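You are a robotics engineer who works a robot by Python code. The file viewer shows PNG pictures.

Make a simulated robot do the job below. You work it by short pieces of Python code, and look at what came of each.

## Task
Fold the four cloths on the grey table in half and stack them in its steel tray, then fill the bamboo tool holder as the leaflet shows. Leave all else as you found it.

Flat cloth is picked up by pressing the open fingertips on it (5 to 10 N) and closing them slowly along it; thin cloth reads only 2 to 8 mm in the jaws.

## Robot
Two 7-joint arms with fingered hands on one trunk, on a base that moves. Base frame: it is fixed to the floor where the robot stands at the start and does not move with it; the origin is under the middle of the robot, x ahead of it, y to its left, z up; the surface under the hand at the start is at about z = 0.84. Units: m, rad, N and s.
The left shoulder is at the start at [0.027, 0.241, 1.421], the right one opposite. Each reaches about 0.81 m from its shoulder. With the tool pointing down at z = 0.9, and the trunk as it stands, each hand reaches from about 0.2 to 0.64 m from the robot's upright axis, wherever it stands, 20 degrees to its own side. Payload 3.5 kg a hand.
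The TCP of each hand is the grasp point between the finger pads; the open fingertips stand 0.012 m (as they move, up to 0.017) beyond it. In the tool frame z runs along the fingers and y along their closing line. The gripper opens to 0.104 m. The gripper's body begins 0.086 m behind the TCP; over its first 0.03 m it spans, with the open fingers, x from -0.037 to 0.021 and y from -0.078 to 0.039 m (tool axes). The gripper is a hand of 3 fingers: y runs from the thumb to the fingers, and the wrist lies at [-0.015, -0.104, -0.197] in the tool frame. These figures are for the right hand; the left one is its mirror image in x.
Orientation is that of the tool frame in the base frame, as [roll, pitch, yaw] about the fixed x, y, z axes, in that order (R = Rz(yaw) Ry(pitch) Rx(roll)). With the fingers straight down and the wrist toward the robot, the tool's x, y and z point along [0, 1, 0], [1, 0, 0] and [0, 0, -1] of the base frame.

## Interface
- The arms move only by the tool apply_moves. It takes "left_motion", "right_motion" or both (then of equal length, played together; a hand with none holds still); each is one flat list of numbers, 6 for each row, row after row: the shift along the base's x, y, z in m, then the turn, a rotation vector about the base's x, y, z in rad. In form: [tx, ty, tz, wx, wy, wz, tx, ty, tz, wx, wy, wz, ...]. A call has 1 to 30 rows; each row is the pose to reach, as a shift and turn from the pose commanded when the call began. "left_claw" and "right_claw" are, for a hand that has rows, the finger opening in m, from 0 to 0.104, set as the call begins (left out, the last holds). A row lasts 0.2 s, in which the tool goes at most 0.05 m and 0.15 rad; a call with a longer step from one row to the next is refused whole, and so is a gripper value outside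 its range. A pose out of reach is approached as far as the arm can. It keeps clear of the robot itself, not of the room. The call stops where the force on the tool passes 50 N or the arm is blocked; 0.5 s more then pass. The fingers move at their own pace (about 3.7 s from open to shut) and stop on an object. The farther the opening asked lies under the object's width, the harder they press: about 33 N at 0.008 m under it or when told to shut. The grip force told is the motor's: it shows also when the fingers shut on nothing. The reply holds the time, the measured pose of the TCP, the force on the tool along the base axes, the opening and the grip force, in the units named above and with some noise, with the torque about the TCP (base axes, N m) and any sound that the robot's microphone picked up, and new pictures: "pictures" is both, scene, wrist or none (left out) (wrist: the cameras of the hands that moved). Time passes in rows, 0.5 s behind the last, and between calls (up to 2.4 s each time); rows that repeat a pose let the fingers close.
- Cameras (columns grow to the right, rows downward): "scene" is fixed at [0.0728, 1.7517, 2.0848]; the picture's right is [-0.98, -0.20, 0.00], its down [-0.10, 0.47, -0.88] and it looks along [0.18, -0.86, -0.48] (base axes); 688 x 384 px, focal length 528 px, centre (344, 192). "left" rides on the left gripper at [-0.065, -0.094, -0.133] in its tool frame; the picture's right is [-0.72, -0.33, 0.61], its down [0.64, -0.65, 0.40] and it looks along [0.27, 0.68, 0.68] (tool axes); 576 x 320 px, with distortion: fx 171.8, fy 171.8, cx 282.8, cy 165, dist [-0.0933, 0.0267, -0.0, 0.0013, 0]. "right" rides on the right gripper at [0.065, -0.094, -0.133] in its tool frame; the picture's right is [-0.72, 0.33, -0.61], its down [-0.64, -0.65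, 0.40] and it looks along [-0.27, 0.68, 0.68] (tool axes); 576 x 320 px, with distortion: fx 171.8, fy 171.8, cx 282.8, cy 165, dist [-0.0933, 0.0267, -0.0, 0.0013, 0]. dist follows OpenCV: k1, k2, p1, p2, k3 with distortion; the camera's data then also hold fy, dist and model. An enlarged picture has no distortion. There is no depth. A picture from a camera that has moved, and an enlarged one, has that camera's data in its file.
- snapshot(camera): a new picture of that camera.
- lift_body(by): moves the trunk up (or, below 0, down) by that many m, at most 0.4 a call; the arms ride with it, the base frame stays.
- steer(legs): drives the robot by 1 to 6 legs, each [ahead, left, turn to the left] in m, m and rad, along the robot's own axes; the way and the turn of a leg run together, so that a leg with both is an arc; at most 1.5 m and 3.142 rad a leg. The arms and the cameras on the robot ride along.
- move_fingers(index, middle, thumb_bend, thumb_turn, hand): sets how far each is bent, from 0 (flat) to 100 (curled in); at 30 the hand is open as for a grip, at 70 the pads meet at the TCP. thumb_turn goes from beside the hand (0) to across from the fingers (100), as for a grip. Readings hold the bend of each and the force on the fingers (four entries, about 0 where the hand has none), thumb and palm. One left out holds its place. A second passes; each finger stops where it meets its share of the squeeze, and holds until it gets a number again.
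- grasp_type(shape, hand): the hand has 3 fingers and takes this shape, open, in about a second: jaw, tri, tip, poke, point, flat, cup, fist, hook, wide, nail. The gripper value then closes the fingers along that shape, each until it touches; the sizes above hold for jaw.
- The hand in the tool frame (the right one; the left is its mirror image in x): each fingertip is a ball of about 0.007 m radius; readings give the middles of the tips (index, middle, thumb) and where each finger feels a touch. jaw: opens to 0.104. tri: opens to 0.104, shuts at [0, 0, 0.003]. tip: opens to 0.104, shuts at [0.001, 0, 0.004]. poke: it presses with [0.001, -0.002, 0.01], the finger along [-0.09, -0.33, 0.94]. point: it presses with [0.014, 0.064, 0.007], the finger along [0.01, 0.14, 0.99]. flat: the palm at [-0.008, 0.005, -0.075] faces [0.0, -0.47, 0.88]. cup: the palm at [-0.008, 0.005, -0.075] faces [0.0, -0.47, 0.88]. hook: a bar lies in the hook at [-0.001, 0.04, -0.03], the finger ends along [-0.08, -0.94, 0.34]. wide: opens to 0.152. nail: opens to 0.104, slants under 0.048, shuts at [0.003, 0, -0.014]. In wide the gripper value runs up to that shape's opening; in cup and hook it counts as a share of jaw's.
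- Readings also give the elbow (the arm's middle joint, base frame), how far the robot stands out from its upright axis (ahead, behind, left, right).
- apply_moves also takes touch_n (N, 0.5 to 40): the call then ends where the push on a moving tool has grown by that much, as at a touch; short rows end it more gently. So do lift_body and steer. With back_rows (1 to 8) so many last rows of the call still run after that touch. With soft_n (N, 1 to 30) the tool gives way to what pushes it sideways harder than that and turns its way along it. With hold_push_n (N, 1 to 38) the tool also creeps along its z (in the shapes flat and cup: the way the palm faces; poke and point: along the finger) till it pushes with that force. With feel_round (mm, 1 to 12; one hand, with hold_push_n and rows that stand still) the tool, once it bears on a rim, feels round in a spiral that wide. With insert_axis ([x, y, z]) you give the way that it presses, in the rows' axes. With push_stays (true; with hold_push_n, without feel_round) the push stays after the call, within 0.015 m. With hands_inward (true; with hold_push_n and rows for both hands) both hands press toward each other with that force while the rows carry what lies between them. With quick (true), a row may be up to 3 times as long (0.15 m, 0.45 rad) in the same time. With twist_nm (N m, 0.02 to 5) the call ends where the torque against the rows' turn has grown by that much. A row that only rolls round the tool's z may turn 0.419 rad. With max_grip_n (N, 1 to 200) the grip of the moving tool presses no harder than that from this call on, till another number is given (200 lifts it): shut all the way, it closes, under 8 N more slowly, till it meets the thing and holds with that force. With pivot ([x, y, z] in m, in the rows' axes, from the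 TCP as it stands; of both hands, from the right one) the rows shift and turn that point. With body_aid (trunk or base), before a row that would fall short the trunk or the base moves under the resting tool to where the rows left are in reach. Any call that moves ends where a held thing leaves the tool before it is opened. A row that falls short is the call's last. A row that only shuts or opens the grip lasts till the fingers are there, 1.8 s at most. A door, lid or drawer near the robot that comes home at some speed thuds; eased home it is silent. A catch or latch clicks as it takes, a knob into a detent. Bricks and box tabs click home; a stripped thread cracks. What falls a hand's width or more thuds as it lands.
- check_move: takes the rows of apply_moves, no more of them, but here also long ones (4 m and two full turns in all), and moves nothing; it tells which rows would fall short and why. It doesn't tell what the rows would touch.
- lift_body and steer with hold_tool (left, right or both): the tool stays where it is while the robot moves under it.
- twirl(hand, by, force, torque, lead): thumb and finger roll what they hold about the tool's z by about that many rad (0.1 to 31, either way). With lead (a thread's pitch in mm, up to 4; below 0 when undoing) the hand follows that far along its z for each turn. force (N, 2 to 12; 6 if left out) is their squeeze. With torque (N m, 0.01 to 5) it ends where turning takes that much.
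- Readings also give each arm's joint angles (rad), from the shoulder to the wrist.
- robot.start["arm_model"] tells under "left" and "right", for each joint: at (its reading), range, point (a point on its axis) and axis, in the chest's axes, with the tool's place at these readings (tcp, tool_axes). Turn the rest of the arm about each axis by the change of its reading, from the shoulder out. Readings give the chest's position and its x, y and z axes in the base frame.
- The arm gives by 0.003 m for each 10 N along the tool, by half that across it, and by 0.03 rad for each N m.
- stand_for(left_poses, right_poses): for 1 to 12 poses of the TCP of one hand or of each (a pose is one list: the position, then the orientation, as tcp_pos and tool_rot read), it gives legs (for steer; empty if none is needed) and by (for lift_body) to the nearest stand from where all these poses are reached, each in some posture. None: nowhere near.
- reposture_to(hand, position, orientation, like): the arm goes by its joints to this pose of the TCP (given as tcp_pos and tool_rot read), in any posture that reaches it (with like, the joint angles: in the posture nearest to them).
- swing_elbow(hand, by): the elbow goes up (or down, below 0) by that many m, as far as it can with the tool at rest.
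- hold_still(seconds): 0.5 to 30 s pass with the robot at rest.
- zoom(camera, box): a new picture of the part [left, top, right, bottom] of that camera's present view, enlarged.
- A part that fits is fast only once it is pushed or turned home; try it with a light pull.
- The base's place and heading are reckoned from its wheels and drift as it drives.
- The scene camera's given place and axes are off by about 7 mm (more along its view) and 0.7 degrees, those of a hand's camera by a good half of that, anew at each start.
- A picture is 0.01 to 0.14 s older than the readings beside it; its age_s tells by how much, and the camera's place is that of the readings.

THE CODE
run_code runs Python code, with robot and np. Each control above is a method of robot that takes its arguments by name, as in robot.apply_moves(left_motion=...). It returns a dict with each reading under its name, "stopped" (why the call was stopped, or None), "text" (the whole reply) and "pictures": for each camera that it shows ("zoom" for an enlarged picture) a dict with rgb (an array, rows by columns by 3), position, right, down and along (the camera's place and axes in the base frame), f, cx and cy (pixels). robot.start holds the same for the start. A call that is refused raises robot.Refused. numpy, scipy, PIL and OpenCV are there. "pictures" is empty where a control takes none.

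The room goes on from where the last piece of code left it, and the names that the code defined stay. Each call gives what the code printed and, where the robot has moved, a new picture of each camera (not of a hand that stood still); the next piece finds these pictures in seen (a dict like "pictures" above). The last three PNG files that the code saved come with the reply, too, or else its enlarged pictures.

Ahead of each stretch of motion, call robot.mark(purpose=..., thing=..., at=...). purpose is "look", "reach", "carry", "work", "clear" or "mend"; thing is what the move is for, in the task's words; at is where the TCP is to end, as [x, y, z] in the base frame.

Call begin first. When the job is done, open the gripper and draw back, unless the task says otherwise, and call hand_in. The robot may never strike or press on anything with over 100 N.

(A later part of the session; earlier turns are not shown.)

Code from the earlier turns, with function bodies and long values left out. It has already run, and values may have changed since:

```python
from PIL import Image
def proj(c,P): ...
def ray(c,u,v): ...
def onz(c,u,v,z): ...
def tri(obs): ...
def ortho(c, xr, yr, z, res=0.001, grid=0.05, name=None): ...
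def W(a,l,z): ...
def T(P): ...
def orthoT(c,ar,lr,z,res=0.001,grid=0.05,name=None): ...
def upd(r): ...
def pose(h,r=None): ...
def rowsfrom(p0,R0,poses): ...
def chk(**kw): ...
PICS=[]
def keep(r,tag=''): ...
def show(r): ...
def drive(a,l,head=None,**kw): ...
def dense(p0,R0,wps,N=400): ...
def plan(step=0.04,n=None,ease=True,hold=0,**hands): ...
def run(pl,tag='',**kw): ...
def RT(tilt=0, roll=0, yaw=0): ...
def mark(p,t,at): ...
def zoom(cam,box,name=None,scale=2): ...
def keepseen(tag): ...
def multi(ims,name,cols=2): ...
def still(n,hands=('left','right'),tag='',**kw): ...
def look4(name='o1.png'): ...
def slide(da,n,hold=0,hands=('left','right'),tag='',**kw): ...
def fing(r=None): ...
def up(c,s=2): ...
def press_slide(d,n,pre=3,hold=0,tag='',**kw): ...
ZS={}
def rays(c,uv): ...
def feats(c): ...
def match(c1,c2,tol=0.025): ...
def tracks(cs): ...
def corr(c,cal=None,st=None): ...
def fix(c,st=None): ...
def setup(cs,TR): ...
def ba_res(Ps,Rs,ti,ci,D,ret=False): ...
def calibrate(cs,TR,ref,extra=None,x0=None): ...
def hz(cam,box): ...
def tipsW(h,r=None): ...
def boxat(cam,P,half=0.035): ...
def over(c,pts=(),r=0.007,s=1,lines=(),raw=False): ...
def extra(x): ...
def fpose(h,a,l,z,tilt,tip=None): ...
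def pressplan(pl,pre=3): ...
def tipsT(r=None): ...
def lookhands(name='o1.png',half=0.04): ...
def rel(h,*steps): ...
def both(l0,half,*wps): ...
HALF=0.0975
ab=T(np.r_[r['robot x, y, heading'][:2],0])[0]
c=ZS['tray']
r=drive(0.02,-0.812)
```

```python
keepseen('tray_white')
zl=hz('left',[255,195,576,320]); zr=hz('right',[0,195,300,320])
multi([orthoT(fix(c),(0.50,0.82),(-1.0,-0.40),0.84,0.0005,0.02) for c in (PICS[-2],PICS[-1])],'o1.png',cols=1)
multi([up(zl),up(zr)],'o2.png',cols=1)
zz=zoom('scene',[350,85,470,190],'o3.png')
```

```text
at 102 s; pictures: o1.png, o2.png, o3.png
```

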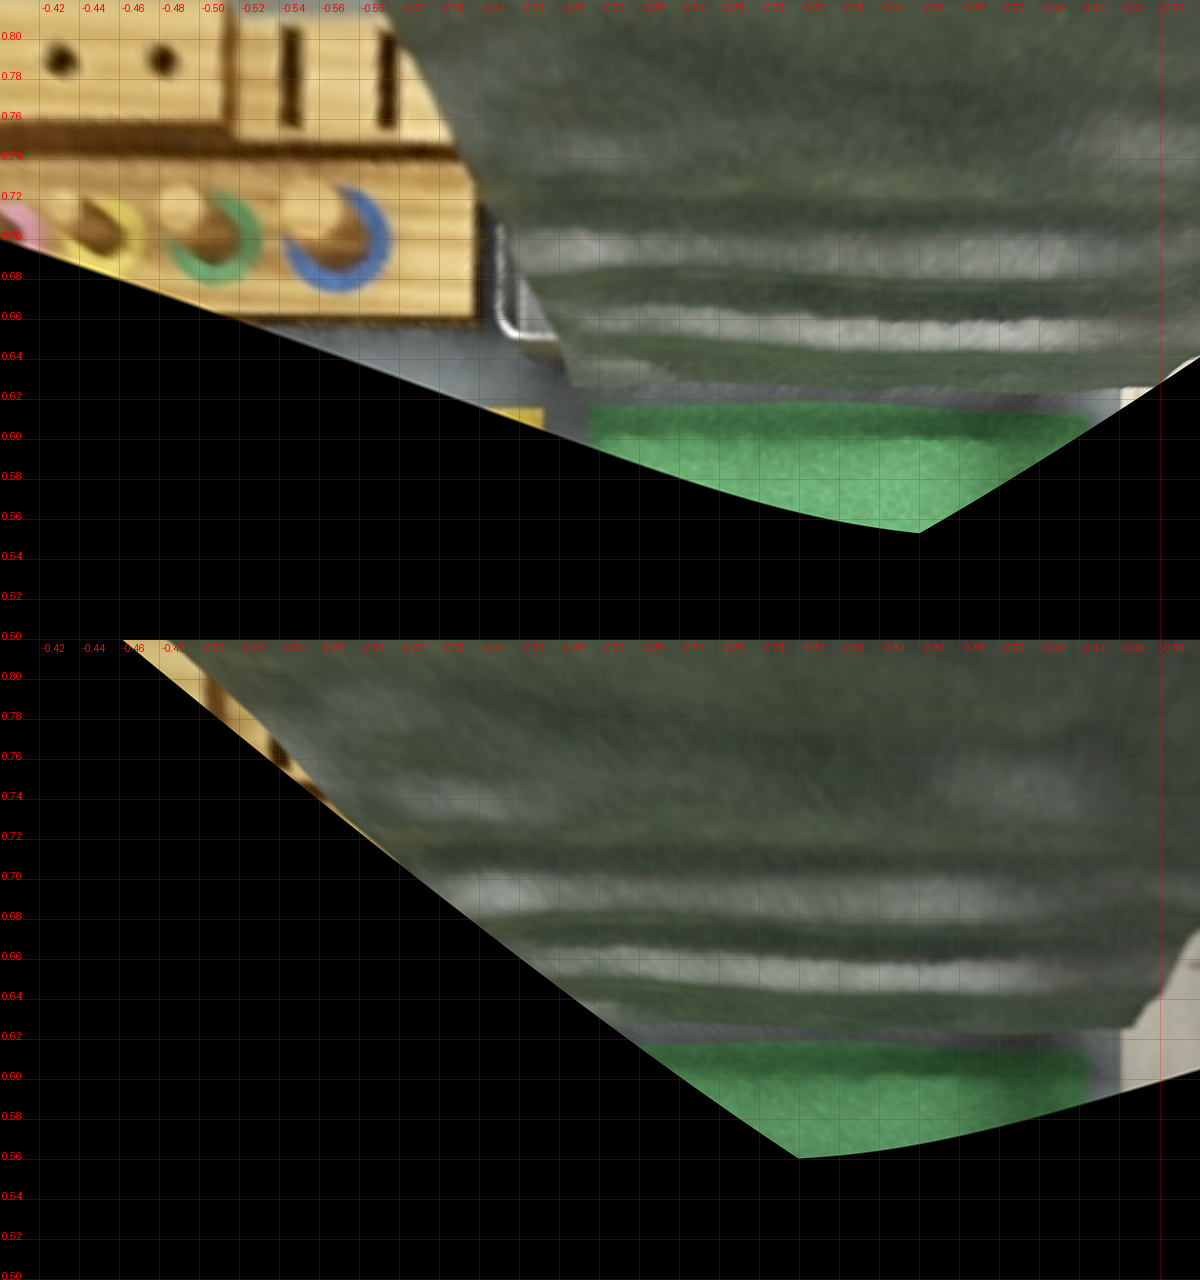

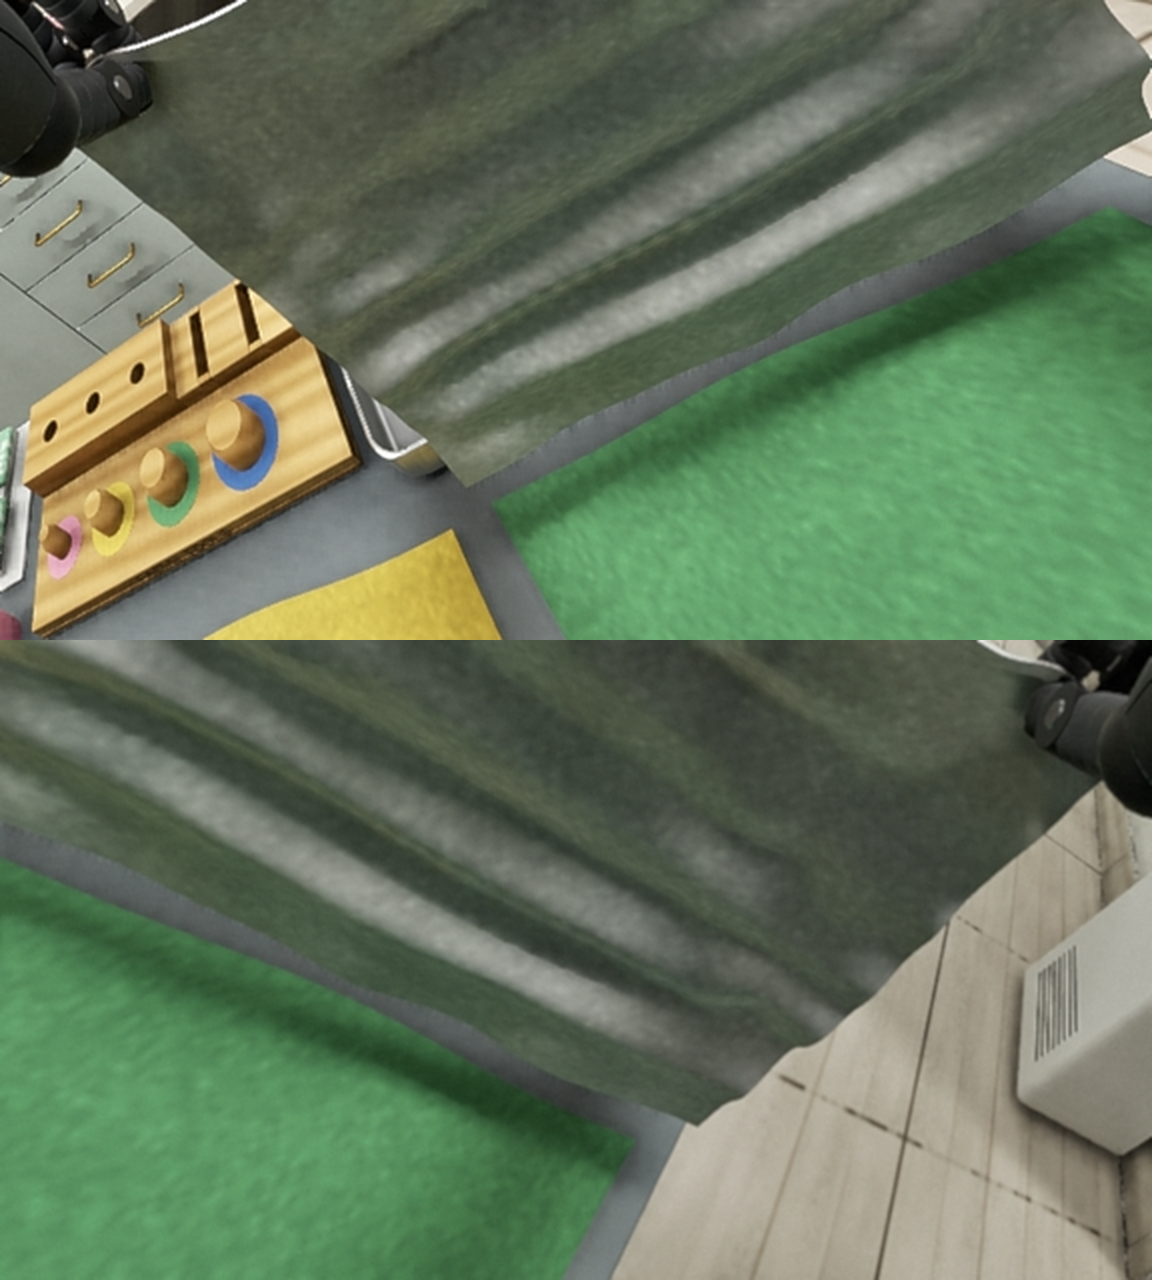

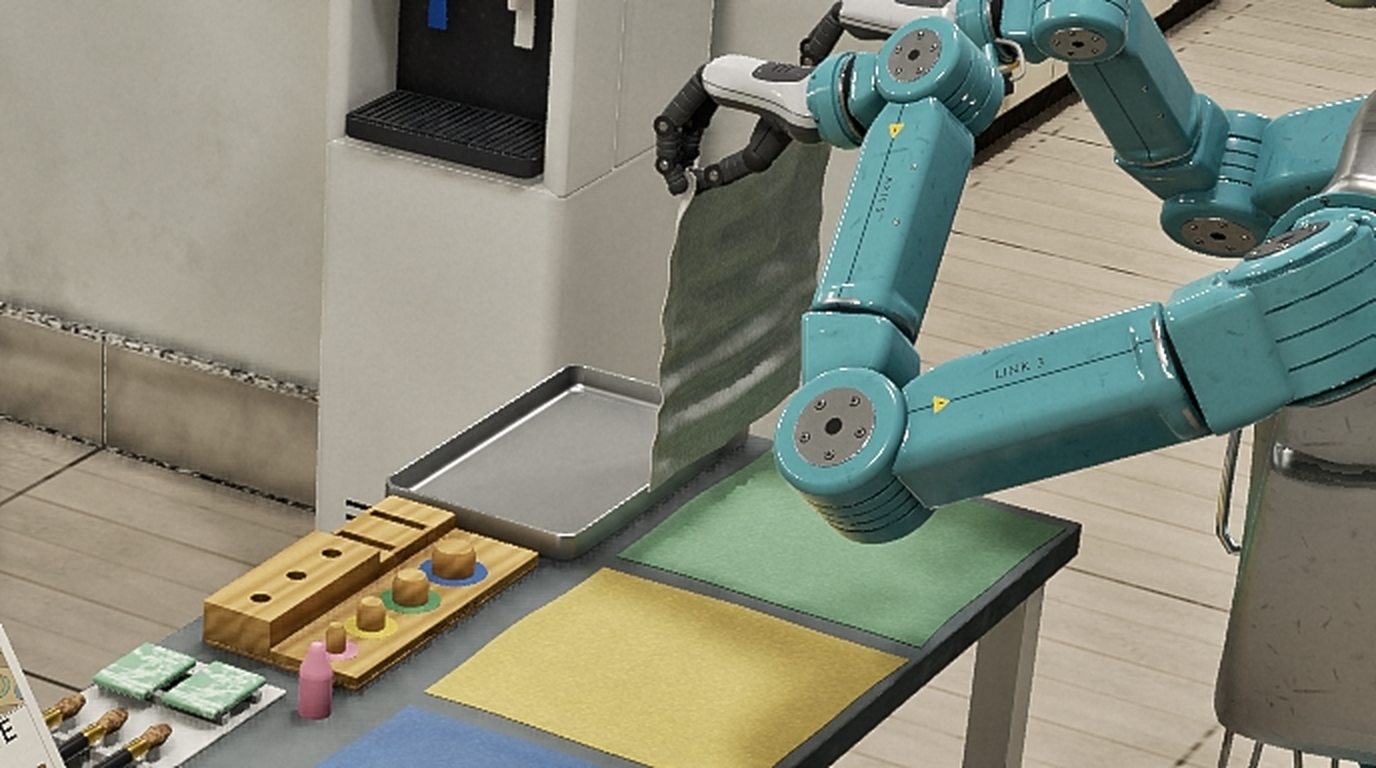

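```python
L1,R1c=fix(zl),fix(zr)
def P2(c,u,v): return (c,u/2,v/2)
print('cloth BR',*[T(tri([P2(L1,1152,130),P2(R1c,698,1125-640)])[0]).round(4)],tri([P2(L1,1152,130),P2(R1c,698,1125-640)])[1])
print('green FR',T(tri([P2(L1,1111,208),P2(R1c,634,1142-640)])[0]).round(4))
print('green FL',T(onz(L1,495/2,504/2,0.8405)).round(4),'yellow FR',T(onz(L1,452/2,530/2,0.8405)).round(4))
for z in(0.885,0.89,0.895,0.9): print('cloth BL',T(onz(L1,468/2,487/2,z)).round(4))
for z in(0.86,0.865,0.87):
    print(z,'rim left',T(onz(L1,358/2,408/2,z)).round(4),'rim near',T(onz(L1,420/2,444/2,z)).round(4))
print('tray foot',T(onz(L1,435/2,472/2,0.838)).round(4))
# scene camera: fit its pose to points measured from the hands
pts={(463,443):T(onz(L1,495/2,504/2,0.8405)),(742,249):T(tri([P2(L1,1111,208),P2(R1c,634,1142-640)])[0]),(438,463):T(onz(L1,452/2,530/2,0.8405))}
for k,v in pts.items(): print(k,(v-T(onz(ZS['tray'],k[0]/2,k[1]/2,0.8405))).round(4))
```

```text
cloth BR [ 0.6002 -0.9507  0.8906] [0.0005 0.0005]
green FR [ 0.6126 -0.9441  0.8395]
green FL [ 0.6164 -0.6951  0.8405] yellow FR [ 0.6152 -0.6711  0.8405]
cloth BL [ 0.6031 -0.7     0.885 ]
cloth BL [ 0.6004 -0.7014  0.89  ]
cloth BL [ 0.5978 -0.7029  0.895 ]
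cloth BL [ 0.5952 -0.7043  0.9   ]
0.86 rim left [ 0.6682 -0.6572  0.86  ] rim near [ 0.6395 -0.6807  0.86  ]
0.865 rim left [ 0.6648 -0.6592  0.865 ] rim near [ 0.6366 -0.6824  0.865 ]
0.87 rim left [ 0.6614 -0.6611  0.87  ] rim near [ 0.6336 -0.684   0.87  ]
tray foot [ 0.639  -0.6746  0.838 ]
(463, 443) [ 0.0094 -0.0162  0.    ]
(742, 249) [ 0.011  -0.0213 -0.001 ]
(438, 463) [ 0.0089 -0.0149  0.    ]
at 102 s; pictures: none, as the robot has not moved
```

```python
def both2(l0,sk,*wps,half=HALF):
    return dict(left=[(W(a+sk,l0+half,z),RT(tilt=t)) for a,z,t in wps],right=[(W(a-sk,l0-half,z),RT(tilt=t)) for a,z,t in wps])
mark('work','white cloth',W(0.655,-0.709,0.875))
r=run(plan(step=0.02,**both2(-0.8065,0.0013,(0.612,1.095,30),(0.67,1.075,30),(0.715,1.047,30),(0.742,1.024,30))),pictures='wrist',tag='lay1')
zz=zoom('scene',[360,105,450,180],'o1.png')
zl=hz('left',[255,150,576,320]); zr=hz('right',[0,150,300,320])
multi([orthoT(fix(c),(0.60,0.84),(-1.0,-0.62),0.842,0.0005,0.02) for c in (zl,zr)],'o2.png')
```

```text
t=105.9 stopped=None base=[-0.297, -0.7592, -0.406]
 left T=[ 0.7428 -0.7085  1.0239] rot=[ -0.2 -29.9  -0.1] F=[ 1.7  0.1 -0.3] w=0.0000 g=0.0
 right T=[ 0.7405 -0.9041  1.024 ] rot=[ -0.1 -29.8  -0.1] F=[-1.   0.3 -0.8] w=0.0000 g=0.1
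at 106 s; pictures: scene, right, left, o1.png, o2.png
```

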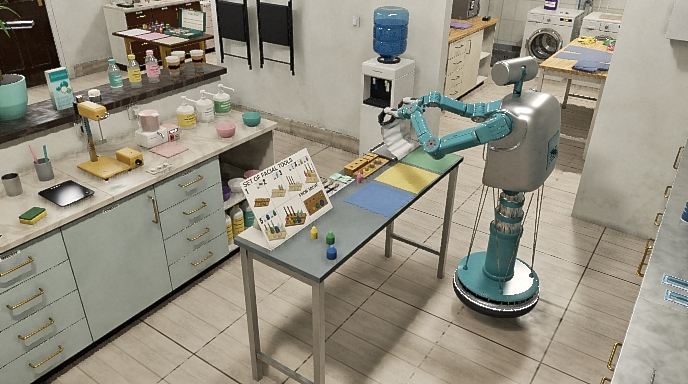

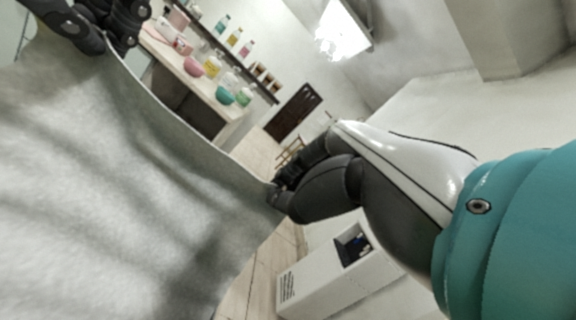

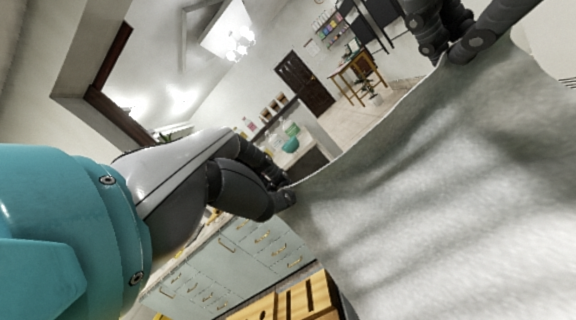

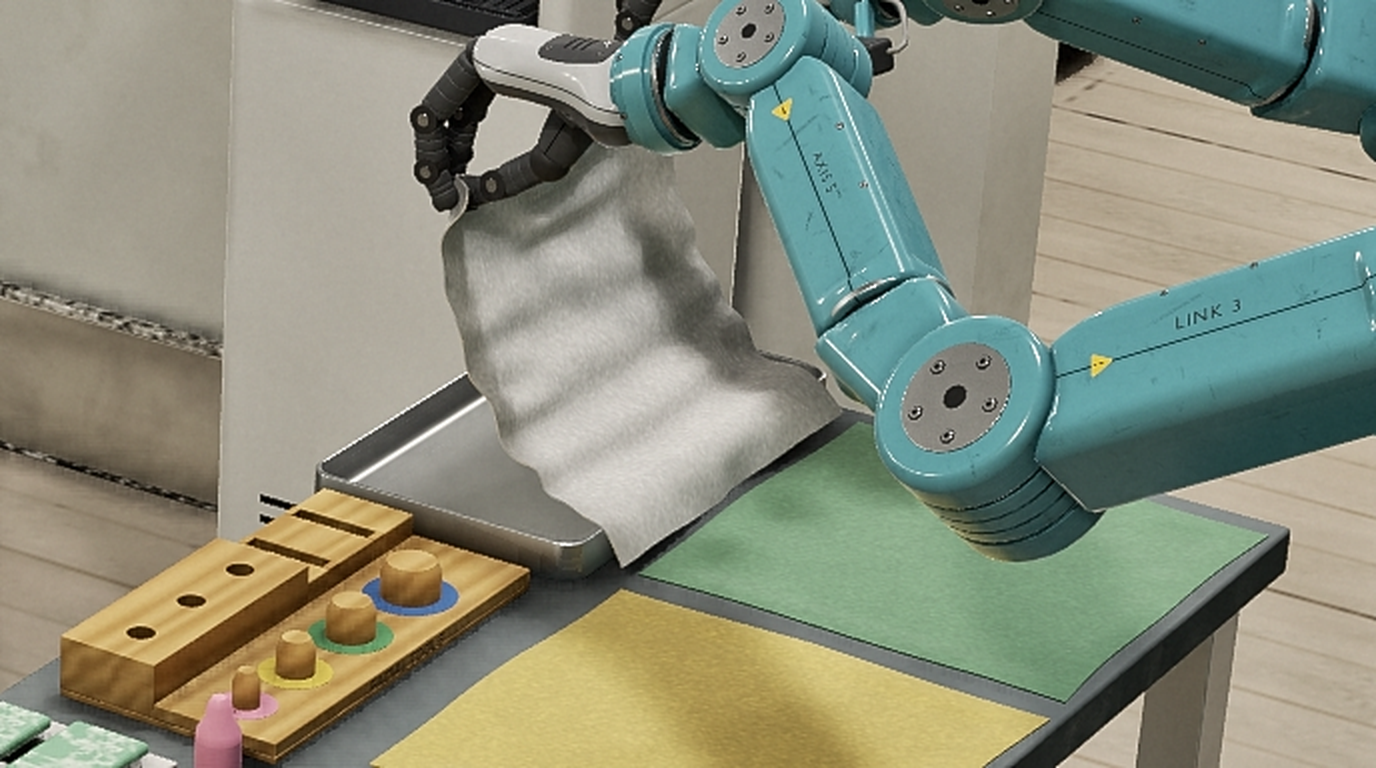

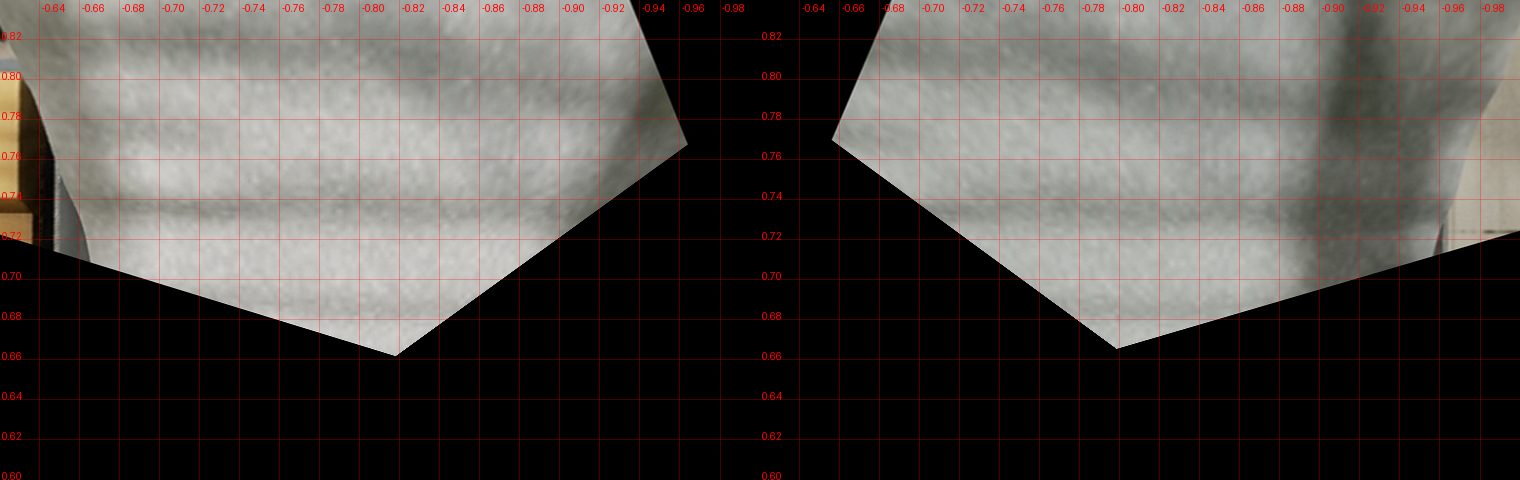

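```python
pl=plan(step=0.016,ease=False,**both2(-0.8065,0.0013,(0.775,1.012,33),(0.803,0.992,36)))
chk(**pl)
r=run(pl,pictures='wrist',tag='lay2')
zz=zoom('scene',[360,105,450,180],'o1.png')
```

```text
every row is in reach
left fingertips at the last pose, as now bent (base frame): [[0.478, -0.975, 0.995], [0.478, -0.955, 0.993], [0.467, -0.966, 0.991]]
right fingertips at the last pose, as now bent (base frame): [[0.406, -1.141, 0.994], [0.393, -1.154, 0.994], [0.393, -1.139, 0.991]]
t=107.7 stopped=None base=[-0.297, -0.7592, -0.406]
 left T=[ 0.804  -0.7093  0.9926] rot=[  0.2 -36.1   0. ] F=[ 1.7 -0.  -0.5] w=0.0000 g=0.1
 right T=[ 0.8011 -0.9033  0.9923] rot=[  0.1 -36.3   0.4] F=[-0.6  0.4 -1. ] w=0.0000 g=0.1
at 108 s; pictures: scene, right, left, o1.png
```

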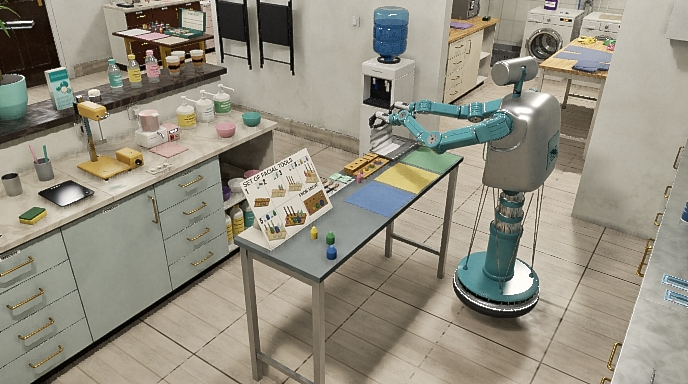

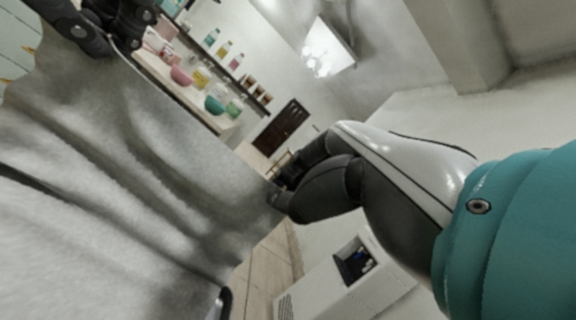

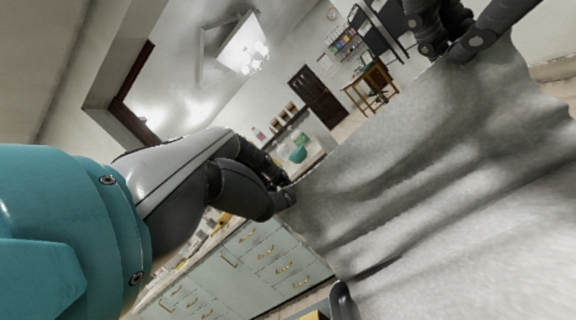

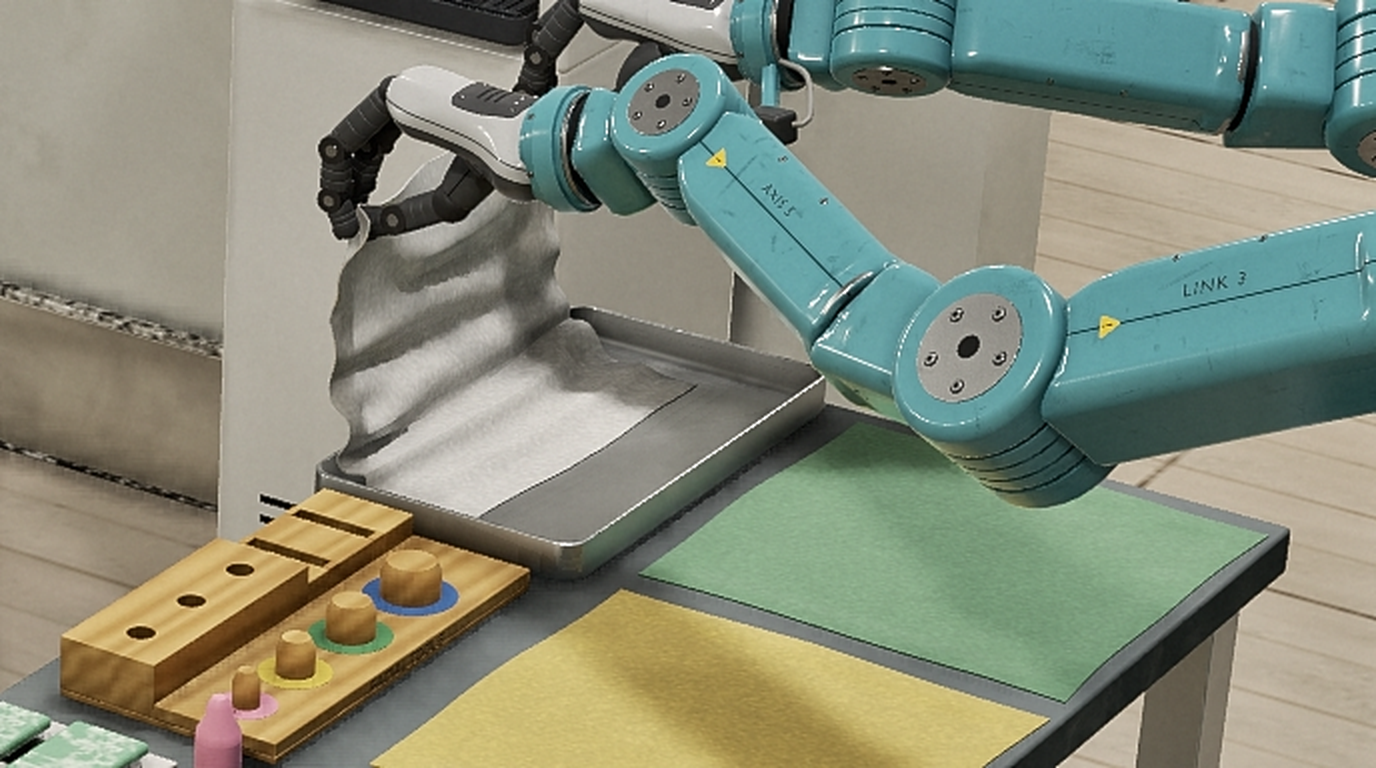

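```python
mark('mend','white cloth',W(0.646,-0.709,1.09))
r=run(plan(step=0.016,**both2(-0.8065,0.0013,(0.765,1.04,33),(0.72,1.09,30),(0.68,1.098,30),(0.646,1.090,30))),pictures='wrist',tag='rehang')
zz=zoom('scene',[360,90,450,180],'o1.png')
zl=hz('left',[255,195,576,320]); zr=hz('right',[0,195,300,320])
multi([Image.fromarray(c['rgb']) for c in (zl,zr)],'o2.png')
```

```text
t=111.7 stopped=None base=[-0.297, -0.7592, -0.406]
 left T=[ 0.6467 -0.709   1.0892] rot=[ -0.  -29.8  -0. ] F=[ 2.4  0.1 -0.3] w=0.0000 g=0.0
 right T=[ 0.6452 -0.9048  1.0901] rot=[ -0.  -30.   -0.1] F=[ 0.4  0.2 -1. ] w=0.0000 g=0.0
at 113 s; pictures: scene, right, left, o1.png, o2.png
```

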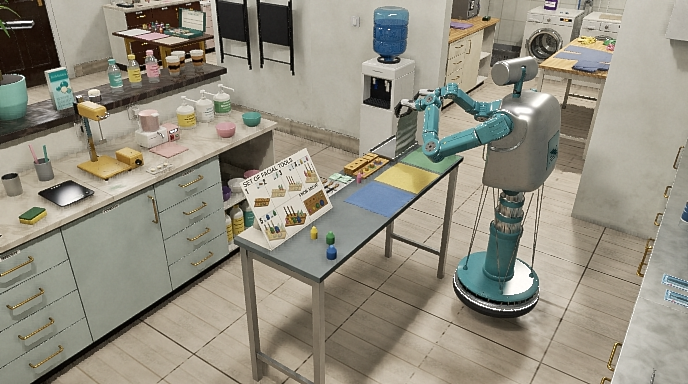

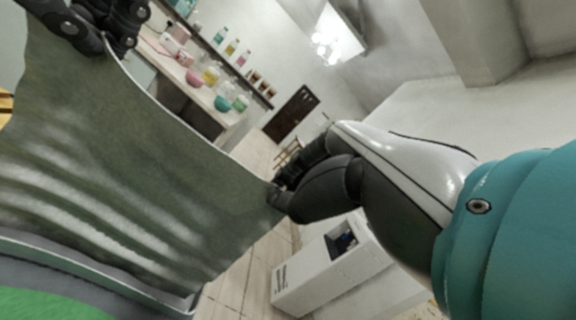

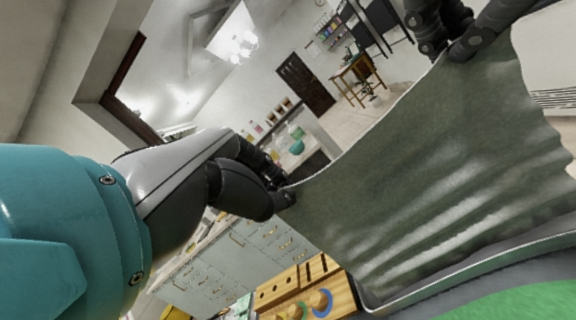

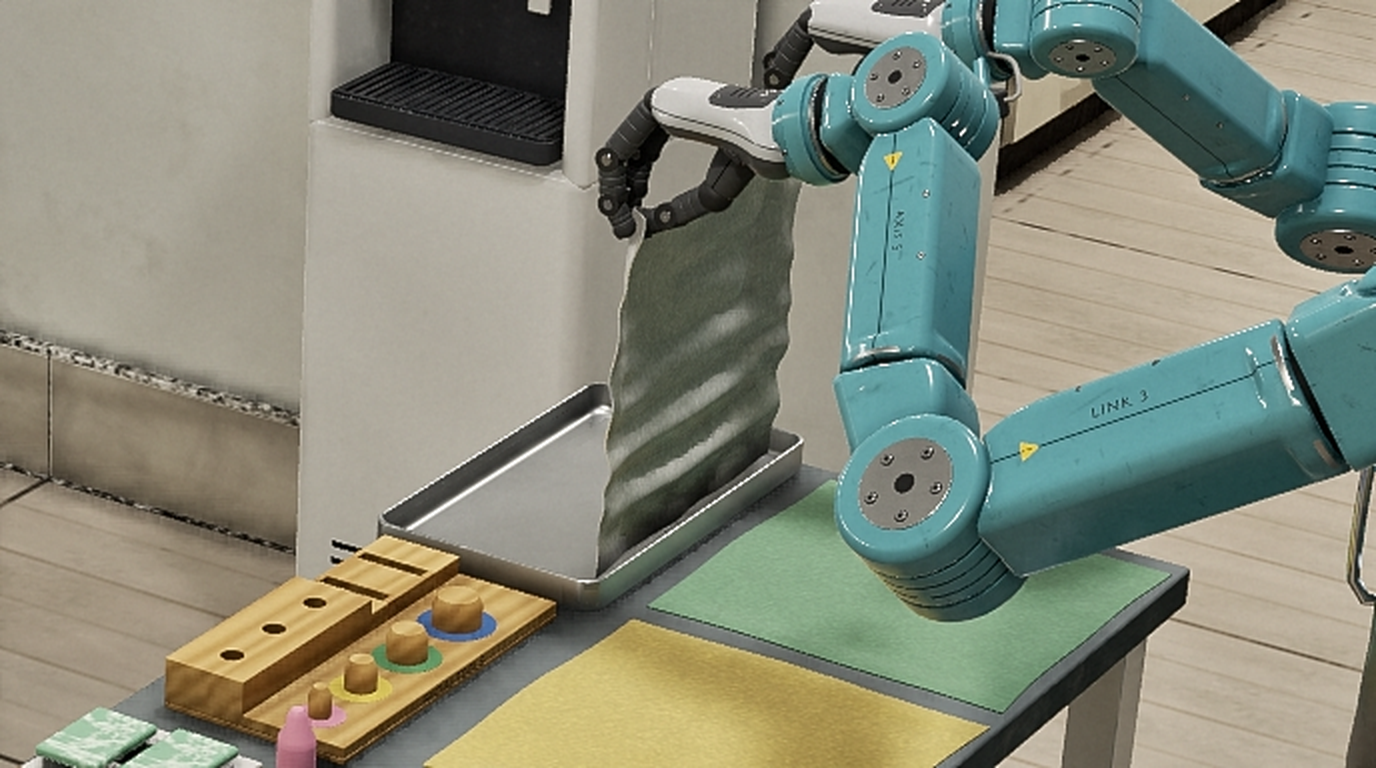

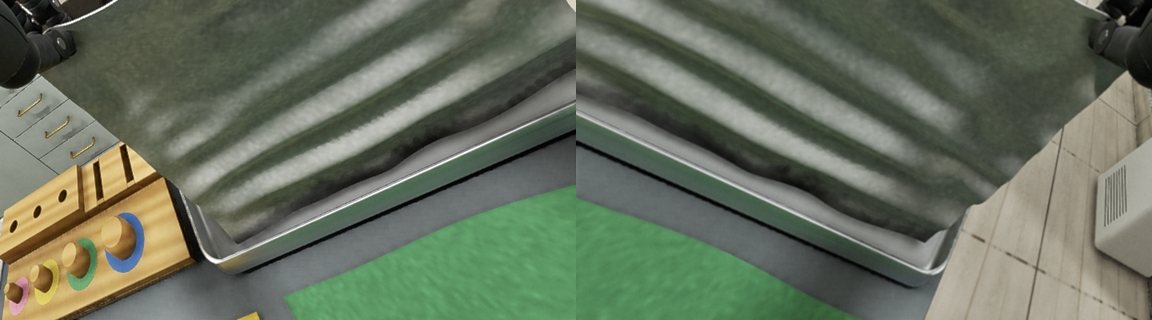

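```python
multi([orthoT(fix(c),(0.61,0.70),(-0.98,-0.63),z,0.0003,0.01) for z in(0.851,0.865) for c in (zl,zr)],'o2.png',cols=1)
```

```text
at 113 s; pictures: o2.png
```

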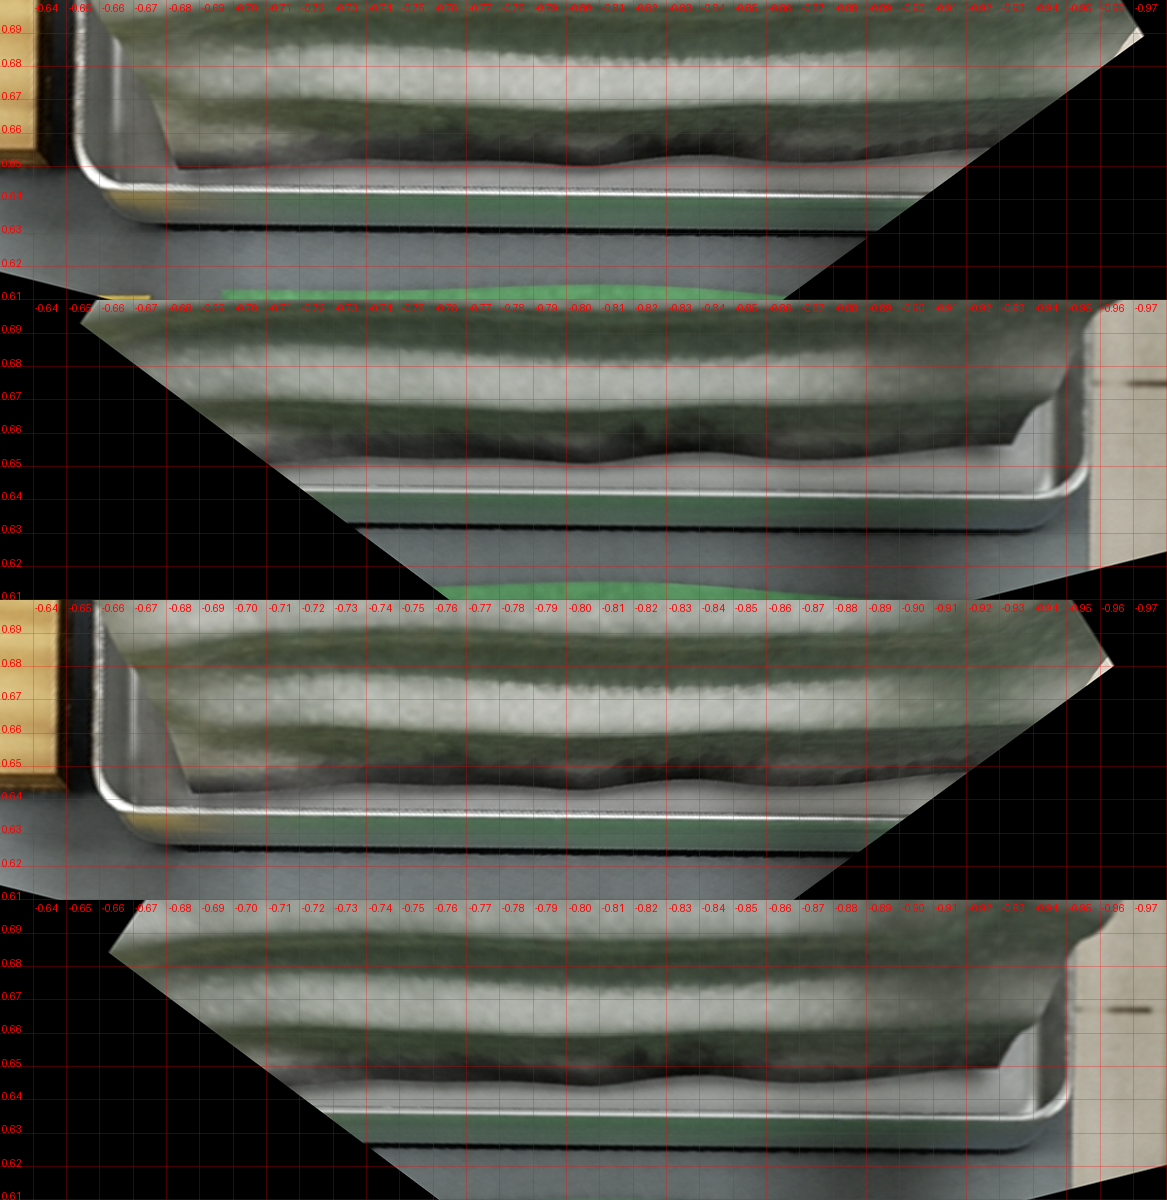

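```python
mark('work','white cloth',W(0.778,-0.709,0.958))
pl=plan(step=0.012,ease=False,**both2(-0.8055,0.0008,(0.646,1.078,30),(0.666,1.069,30),(0.711,1.03,30),(0.758,0.982,32),(0.776,0.958,33)))
r=run(pl,pictures='wrist',tag='lay3')
zz=zoom('scene',[360,105,450,180],'o1.png')
```

```text
t=116.2 stopped=None base=[-0.297, -0.7592, -0.406]
 left T=[ 0.7774 -0.7083  0.9585] rot=[ -0.1 -33.1   0.1] F=[ 1.9 -0.3 -0.4] w=0.0000 g=0.0
 right T=[ 0.7757 -0.9026  0.9575] rot=[  0.2 -32.8  -0.3] F=[-1.   0.6 -0.9] w=0.0000 g=0.1
at 116 s; pictures: scene, right, left, o1.png
```

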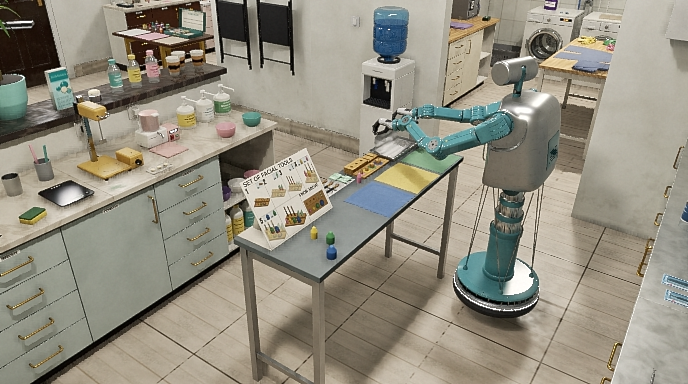

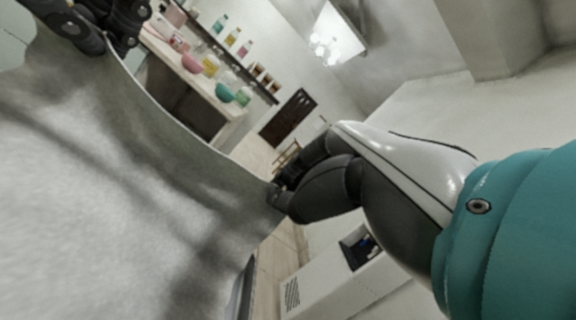

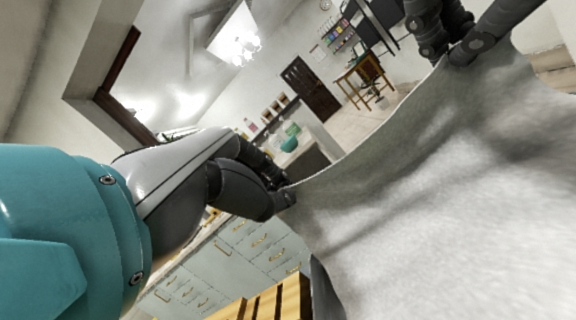

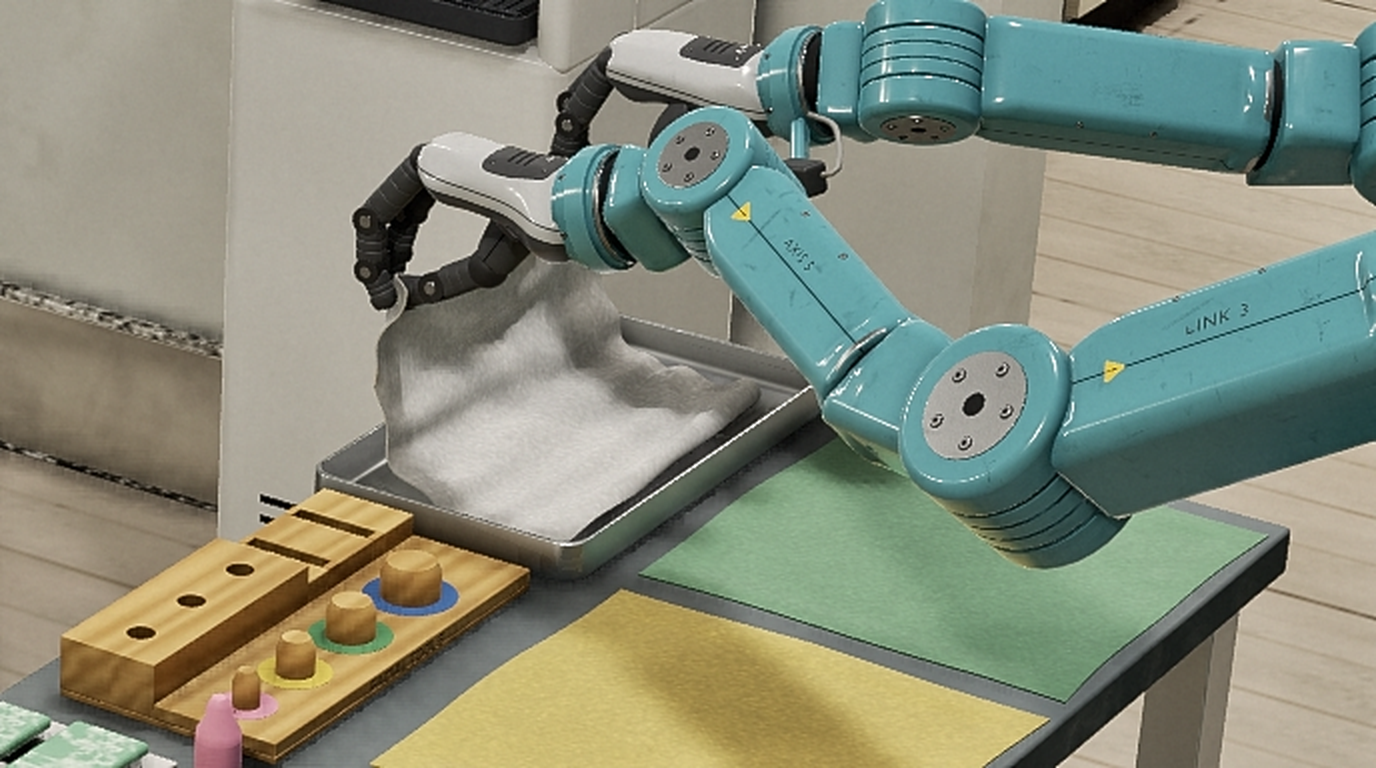

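```python
zz=zoom('scene',[378,138,426,165],'o1.png')
def sceneT(c):
    o=dict(c); o['position']=np.asarray(c['position'])+W(0.010,-0.018,0); return o
orthoT(sceneT(zz),(0.61,0.83),(-1.0,-0.63),0.846,0.0004,0.02,'o2.png')
```

```text
at 116 s; pictures: o1.png, o2.png
```

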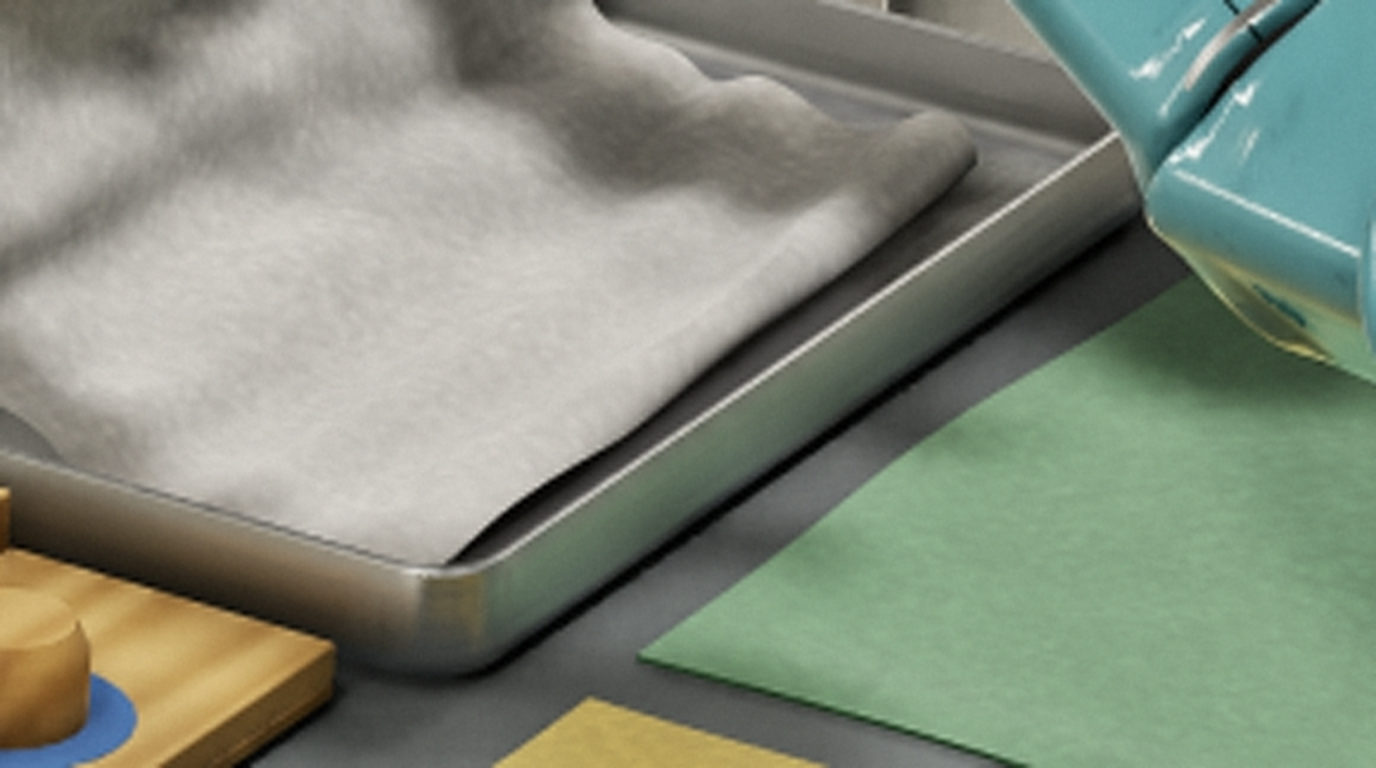

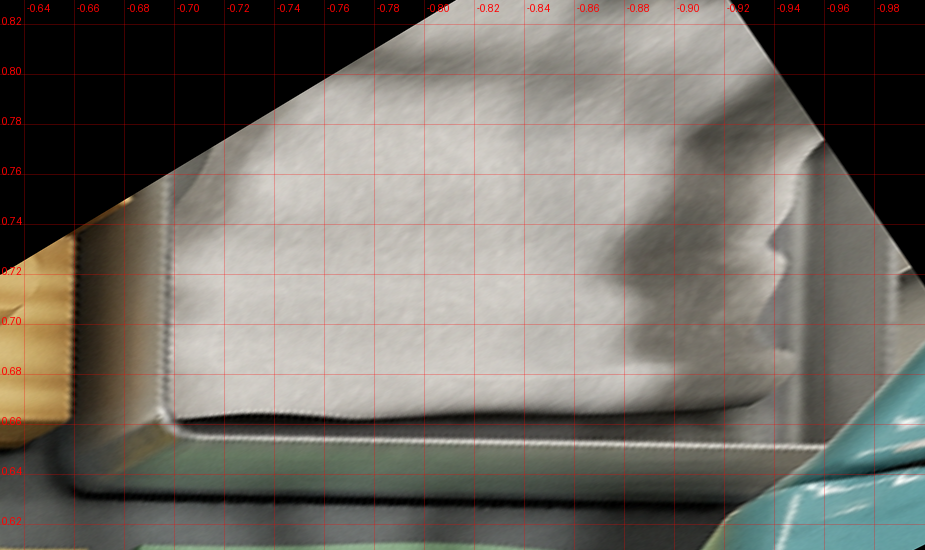

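```python
pl=plan(step=0.012,ease=False,**both2(-0.8055,0.0008,(0.765,0.951,30),(0.728,0.940,22)))
r=run(pl,pictures='wrist',tag='lay4')
zl=hz('left',[255,170,576,320]); zr=hz('right',[0,170,300,320])
multi([up(c) for c in (zl,zr)],'o2.png',cols=1)
zz=zoom('scene',[372,125,440,170],'o1.png')
```

```text
t=118.1 stopped=None base=[-0.297, -0.7592, -0.406]
 left T=[ 0.729  -0.7075  0.94  ] rot=[  0.  -22.1   0.1] F=[ 1.9 -0.3 -0.4] w=0.0000 g=0.0
 right T=[ 0.7264 -0.9033  0.9395] rot=[ -0.1 -22.    0.3] F=[-1.   0.7 -1.5] w=0.0000 g=0.1
at 118 s; pictures: scene, right, left, o2.png, o1.png
```

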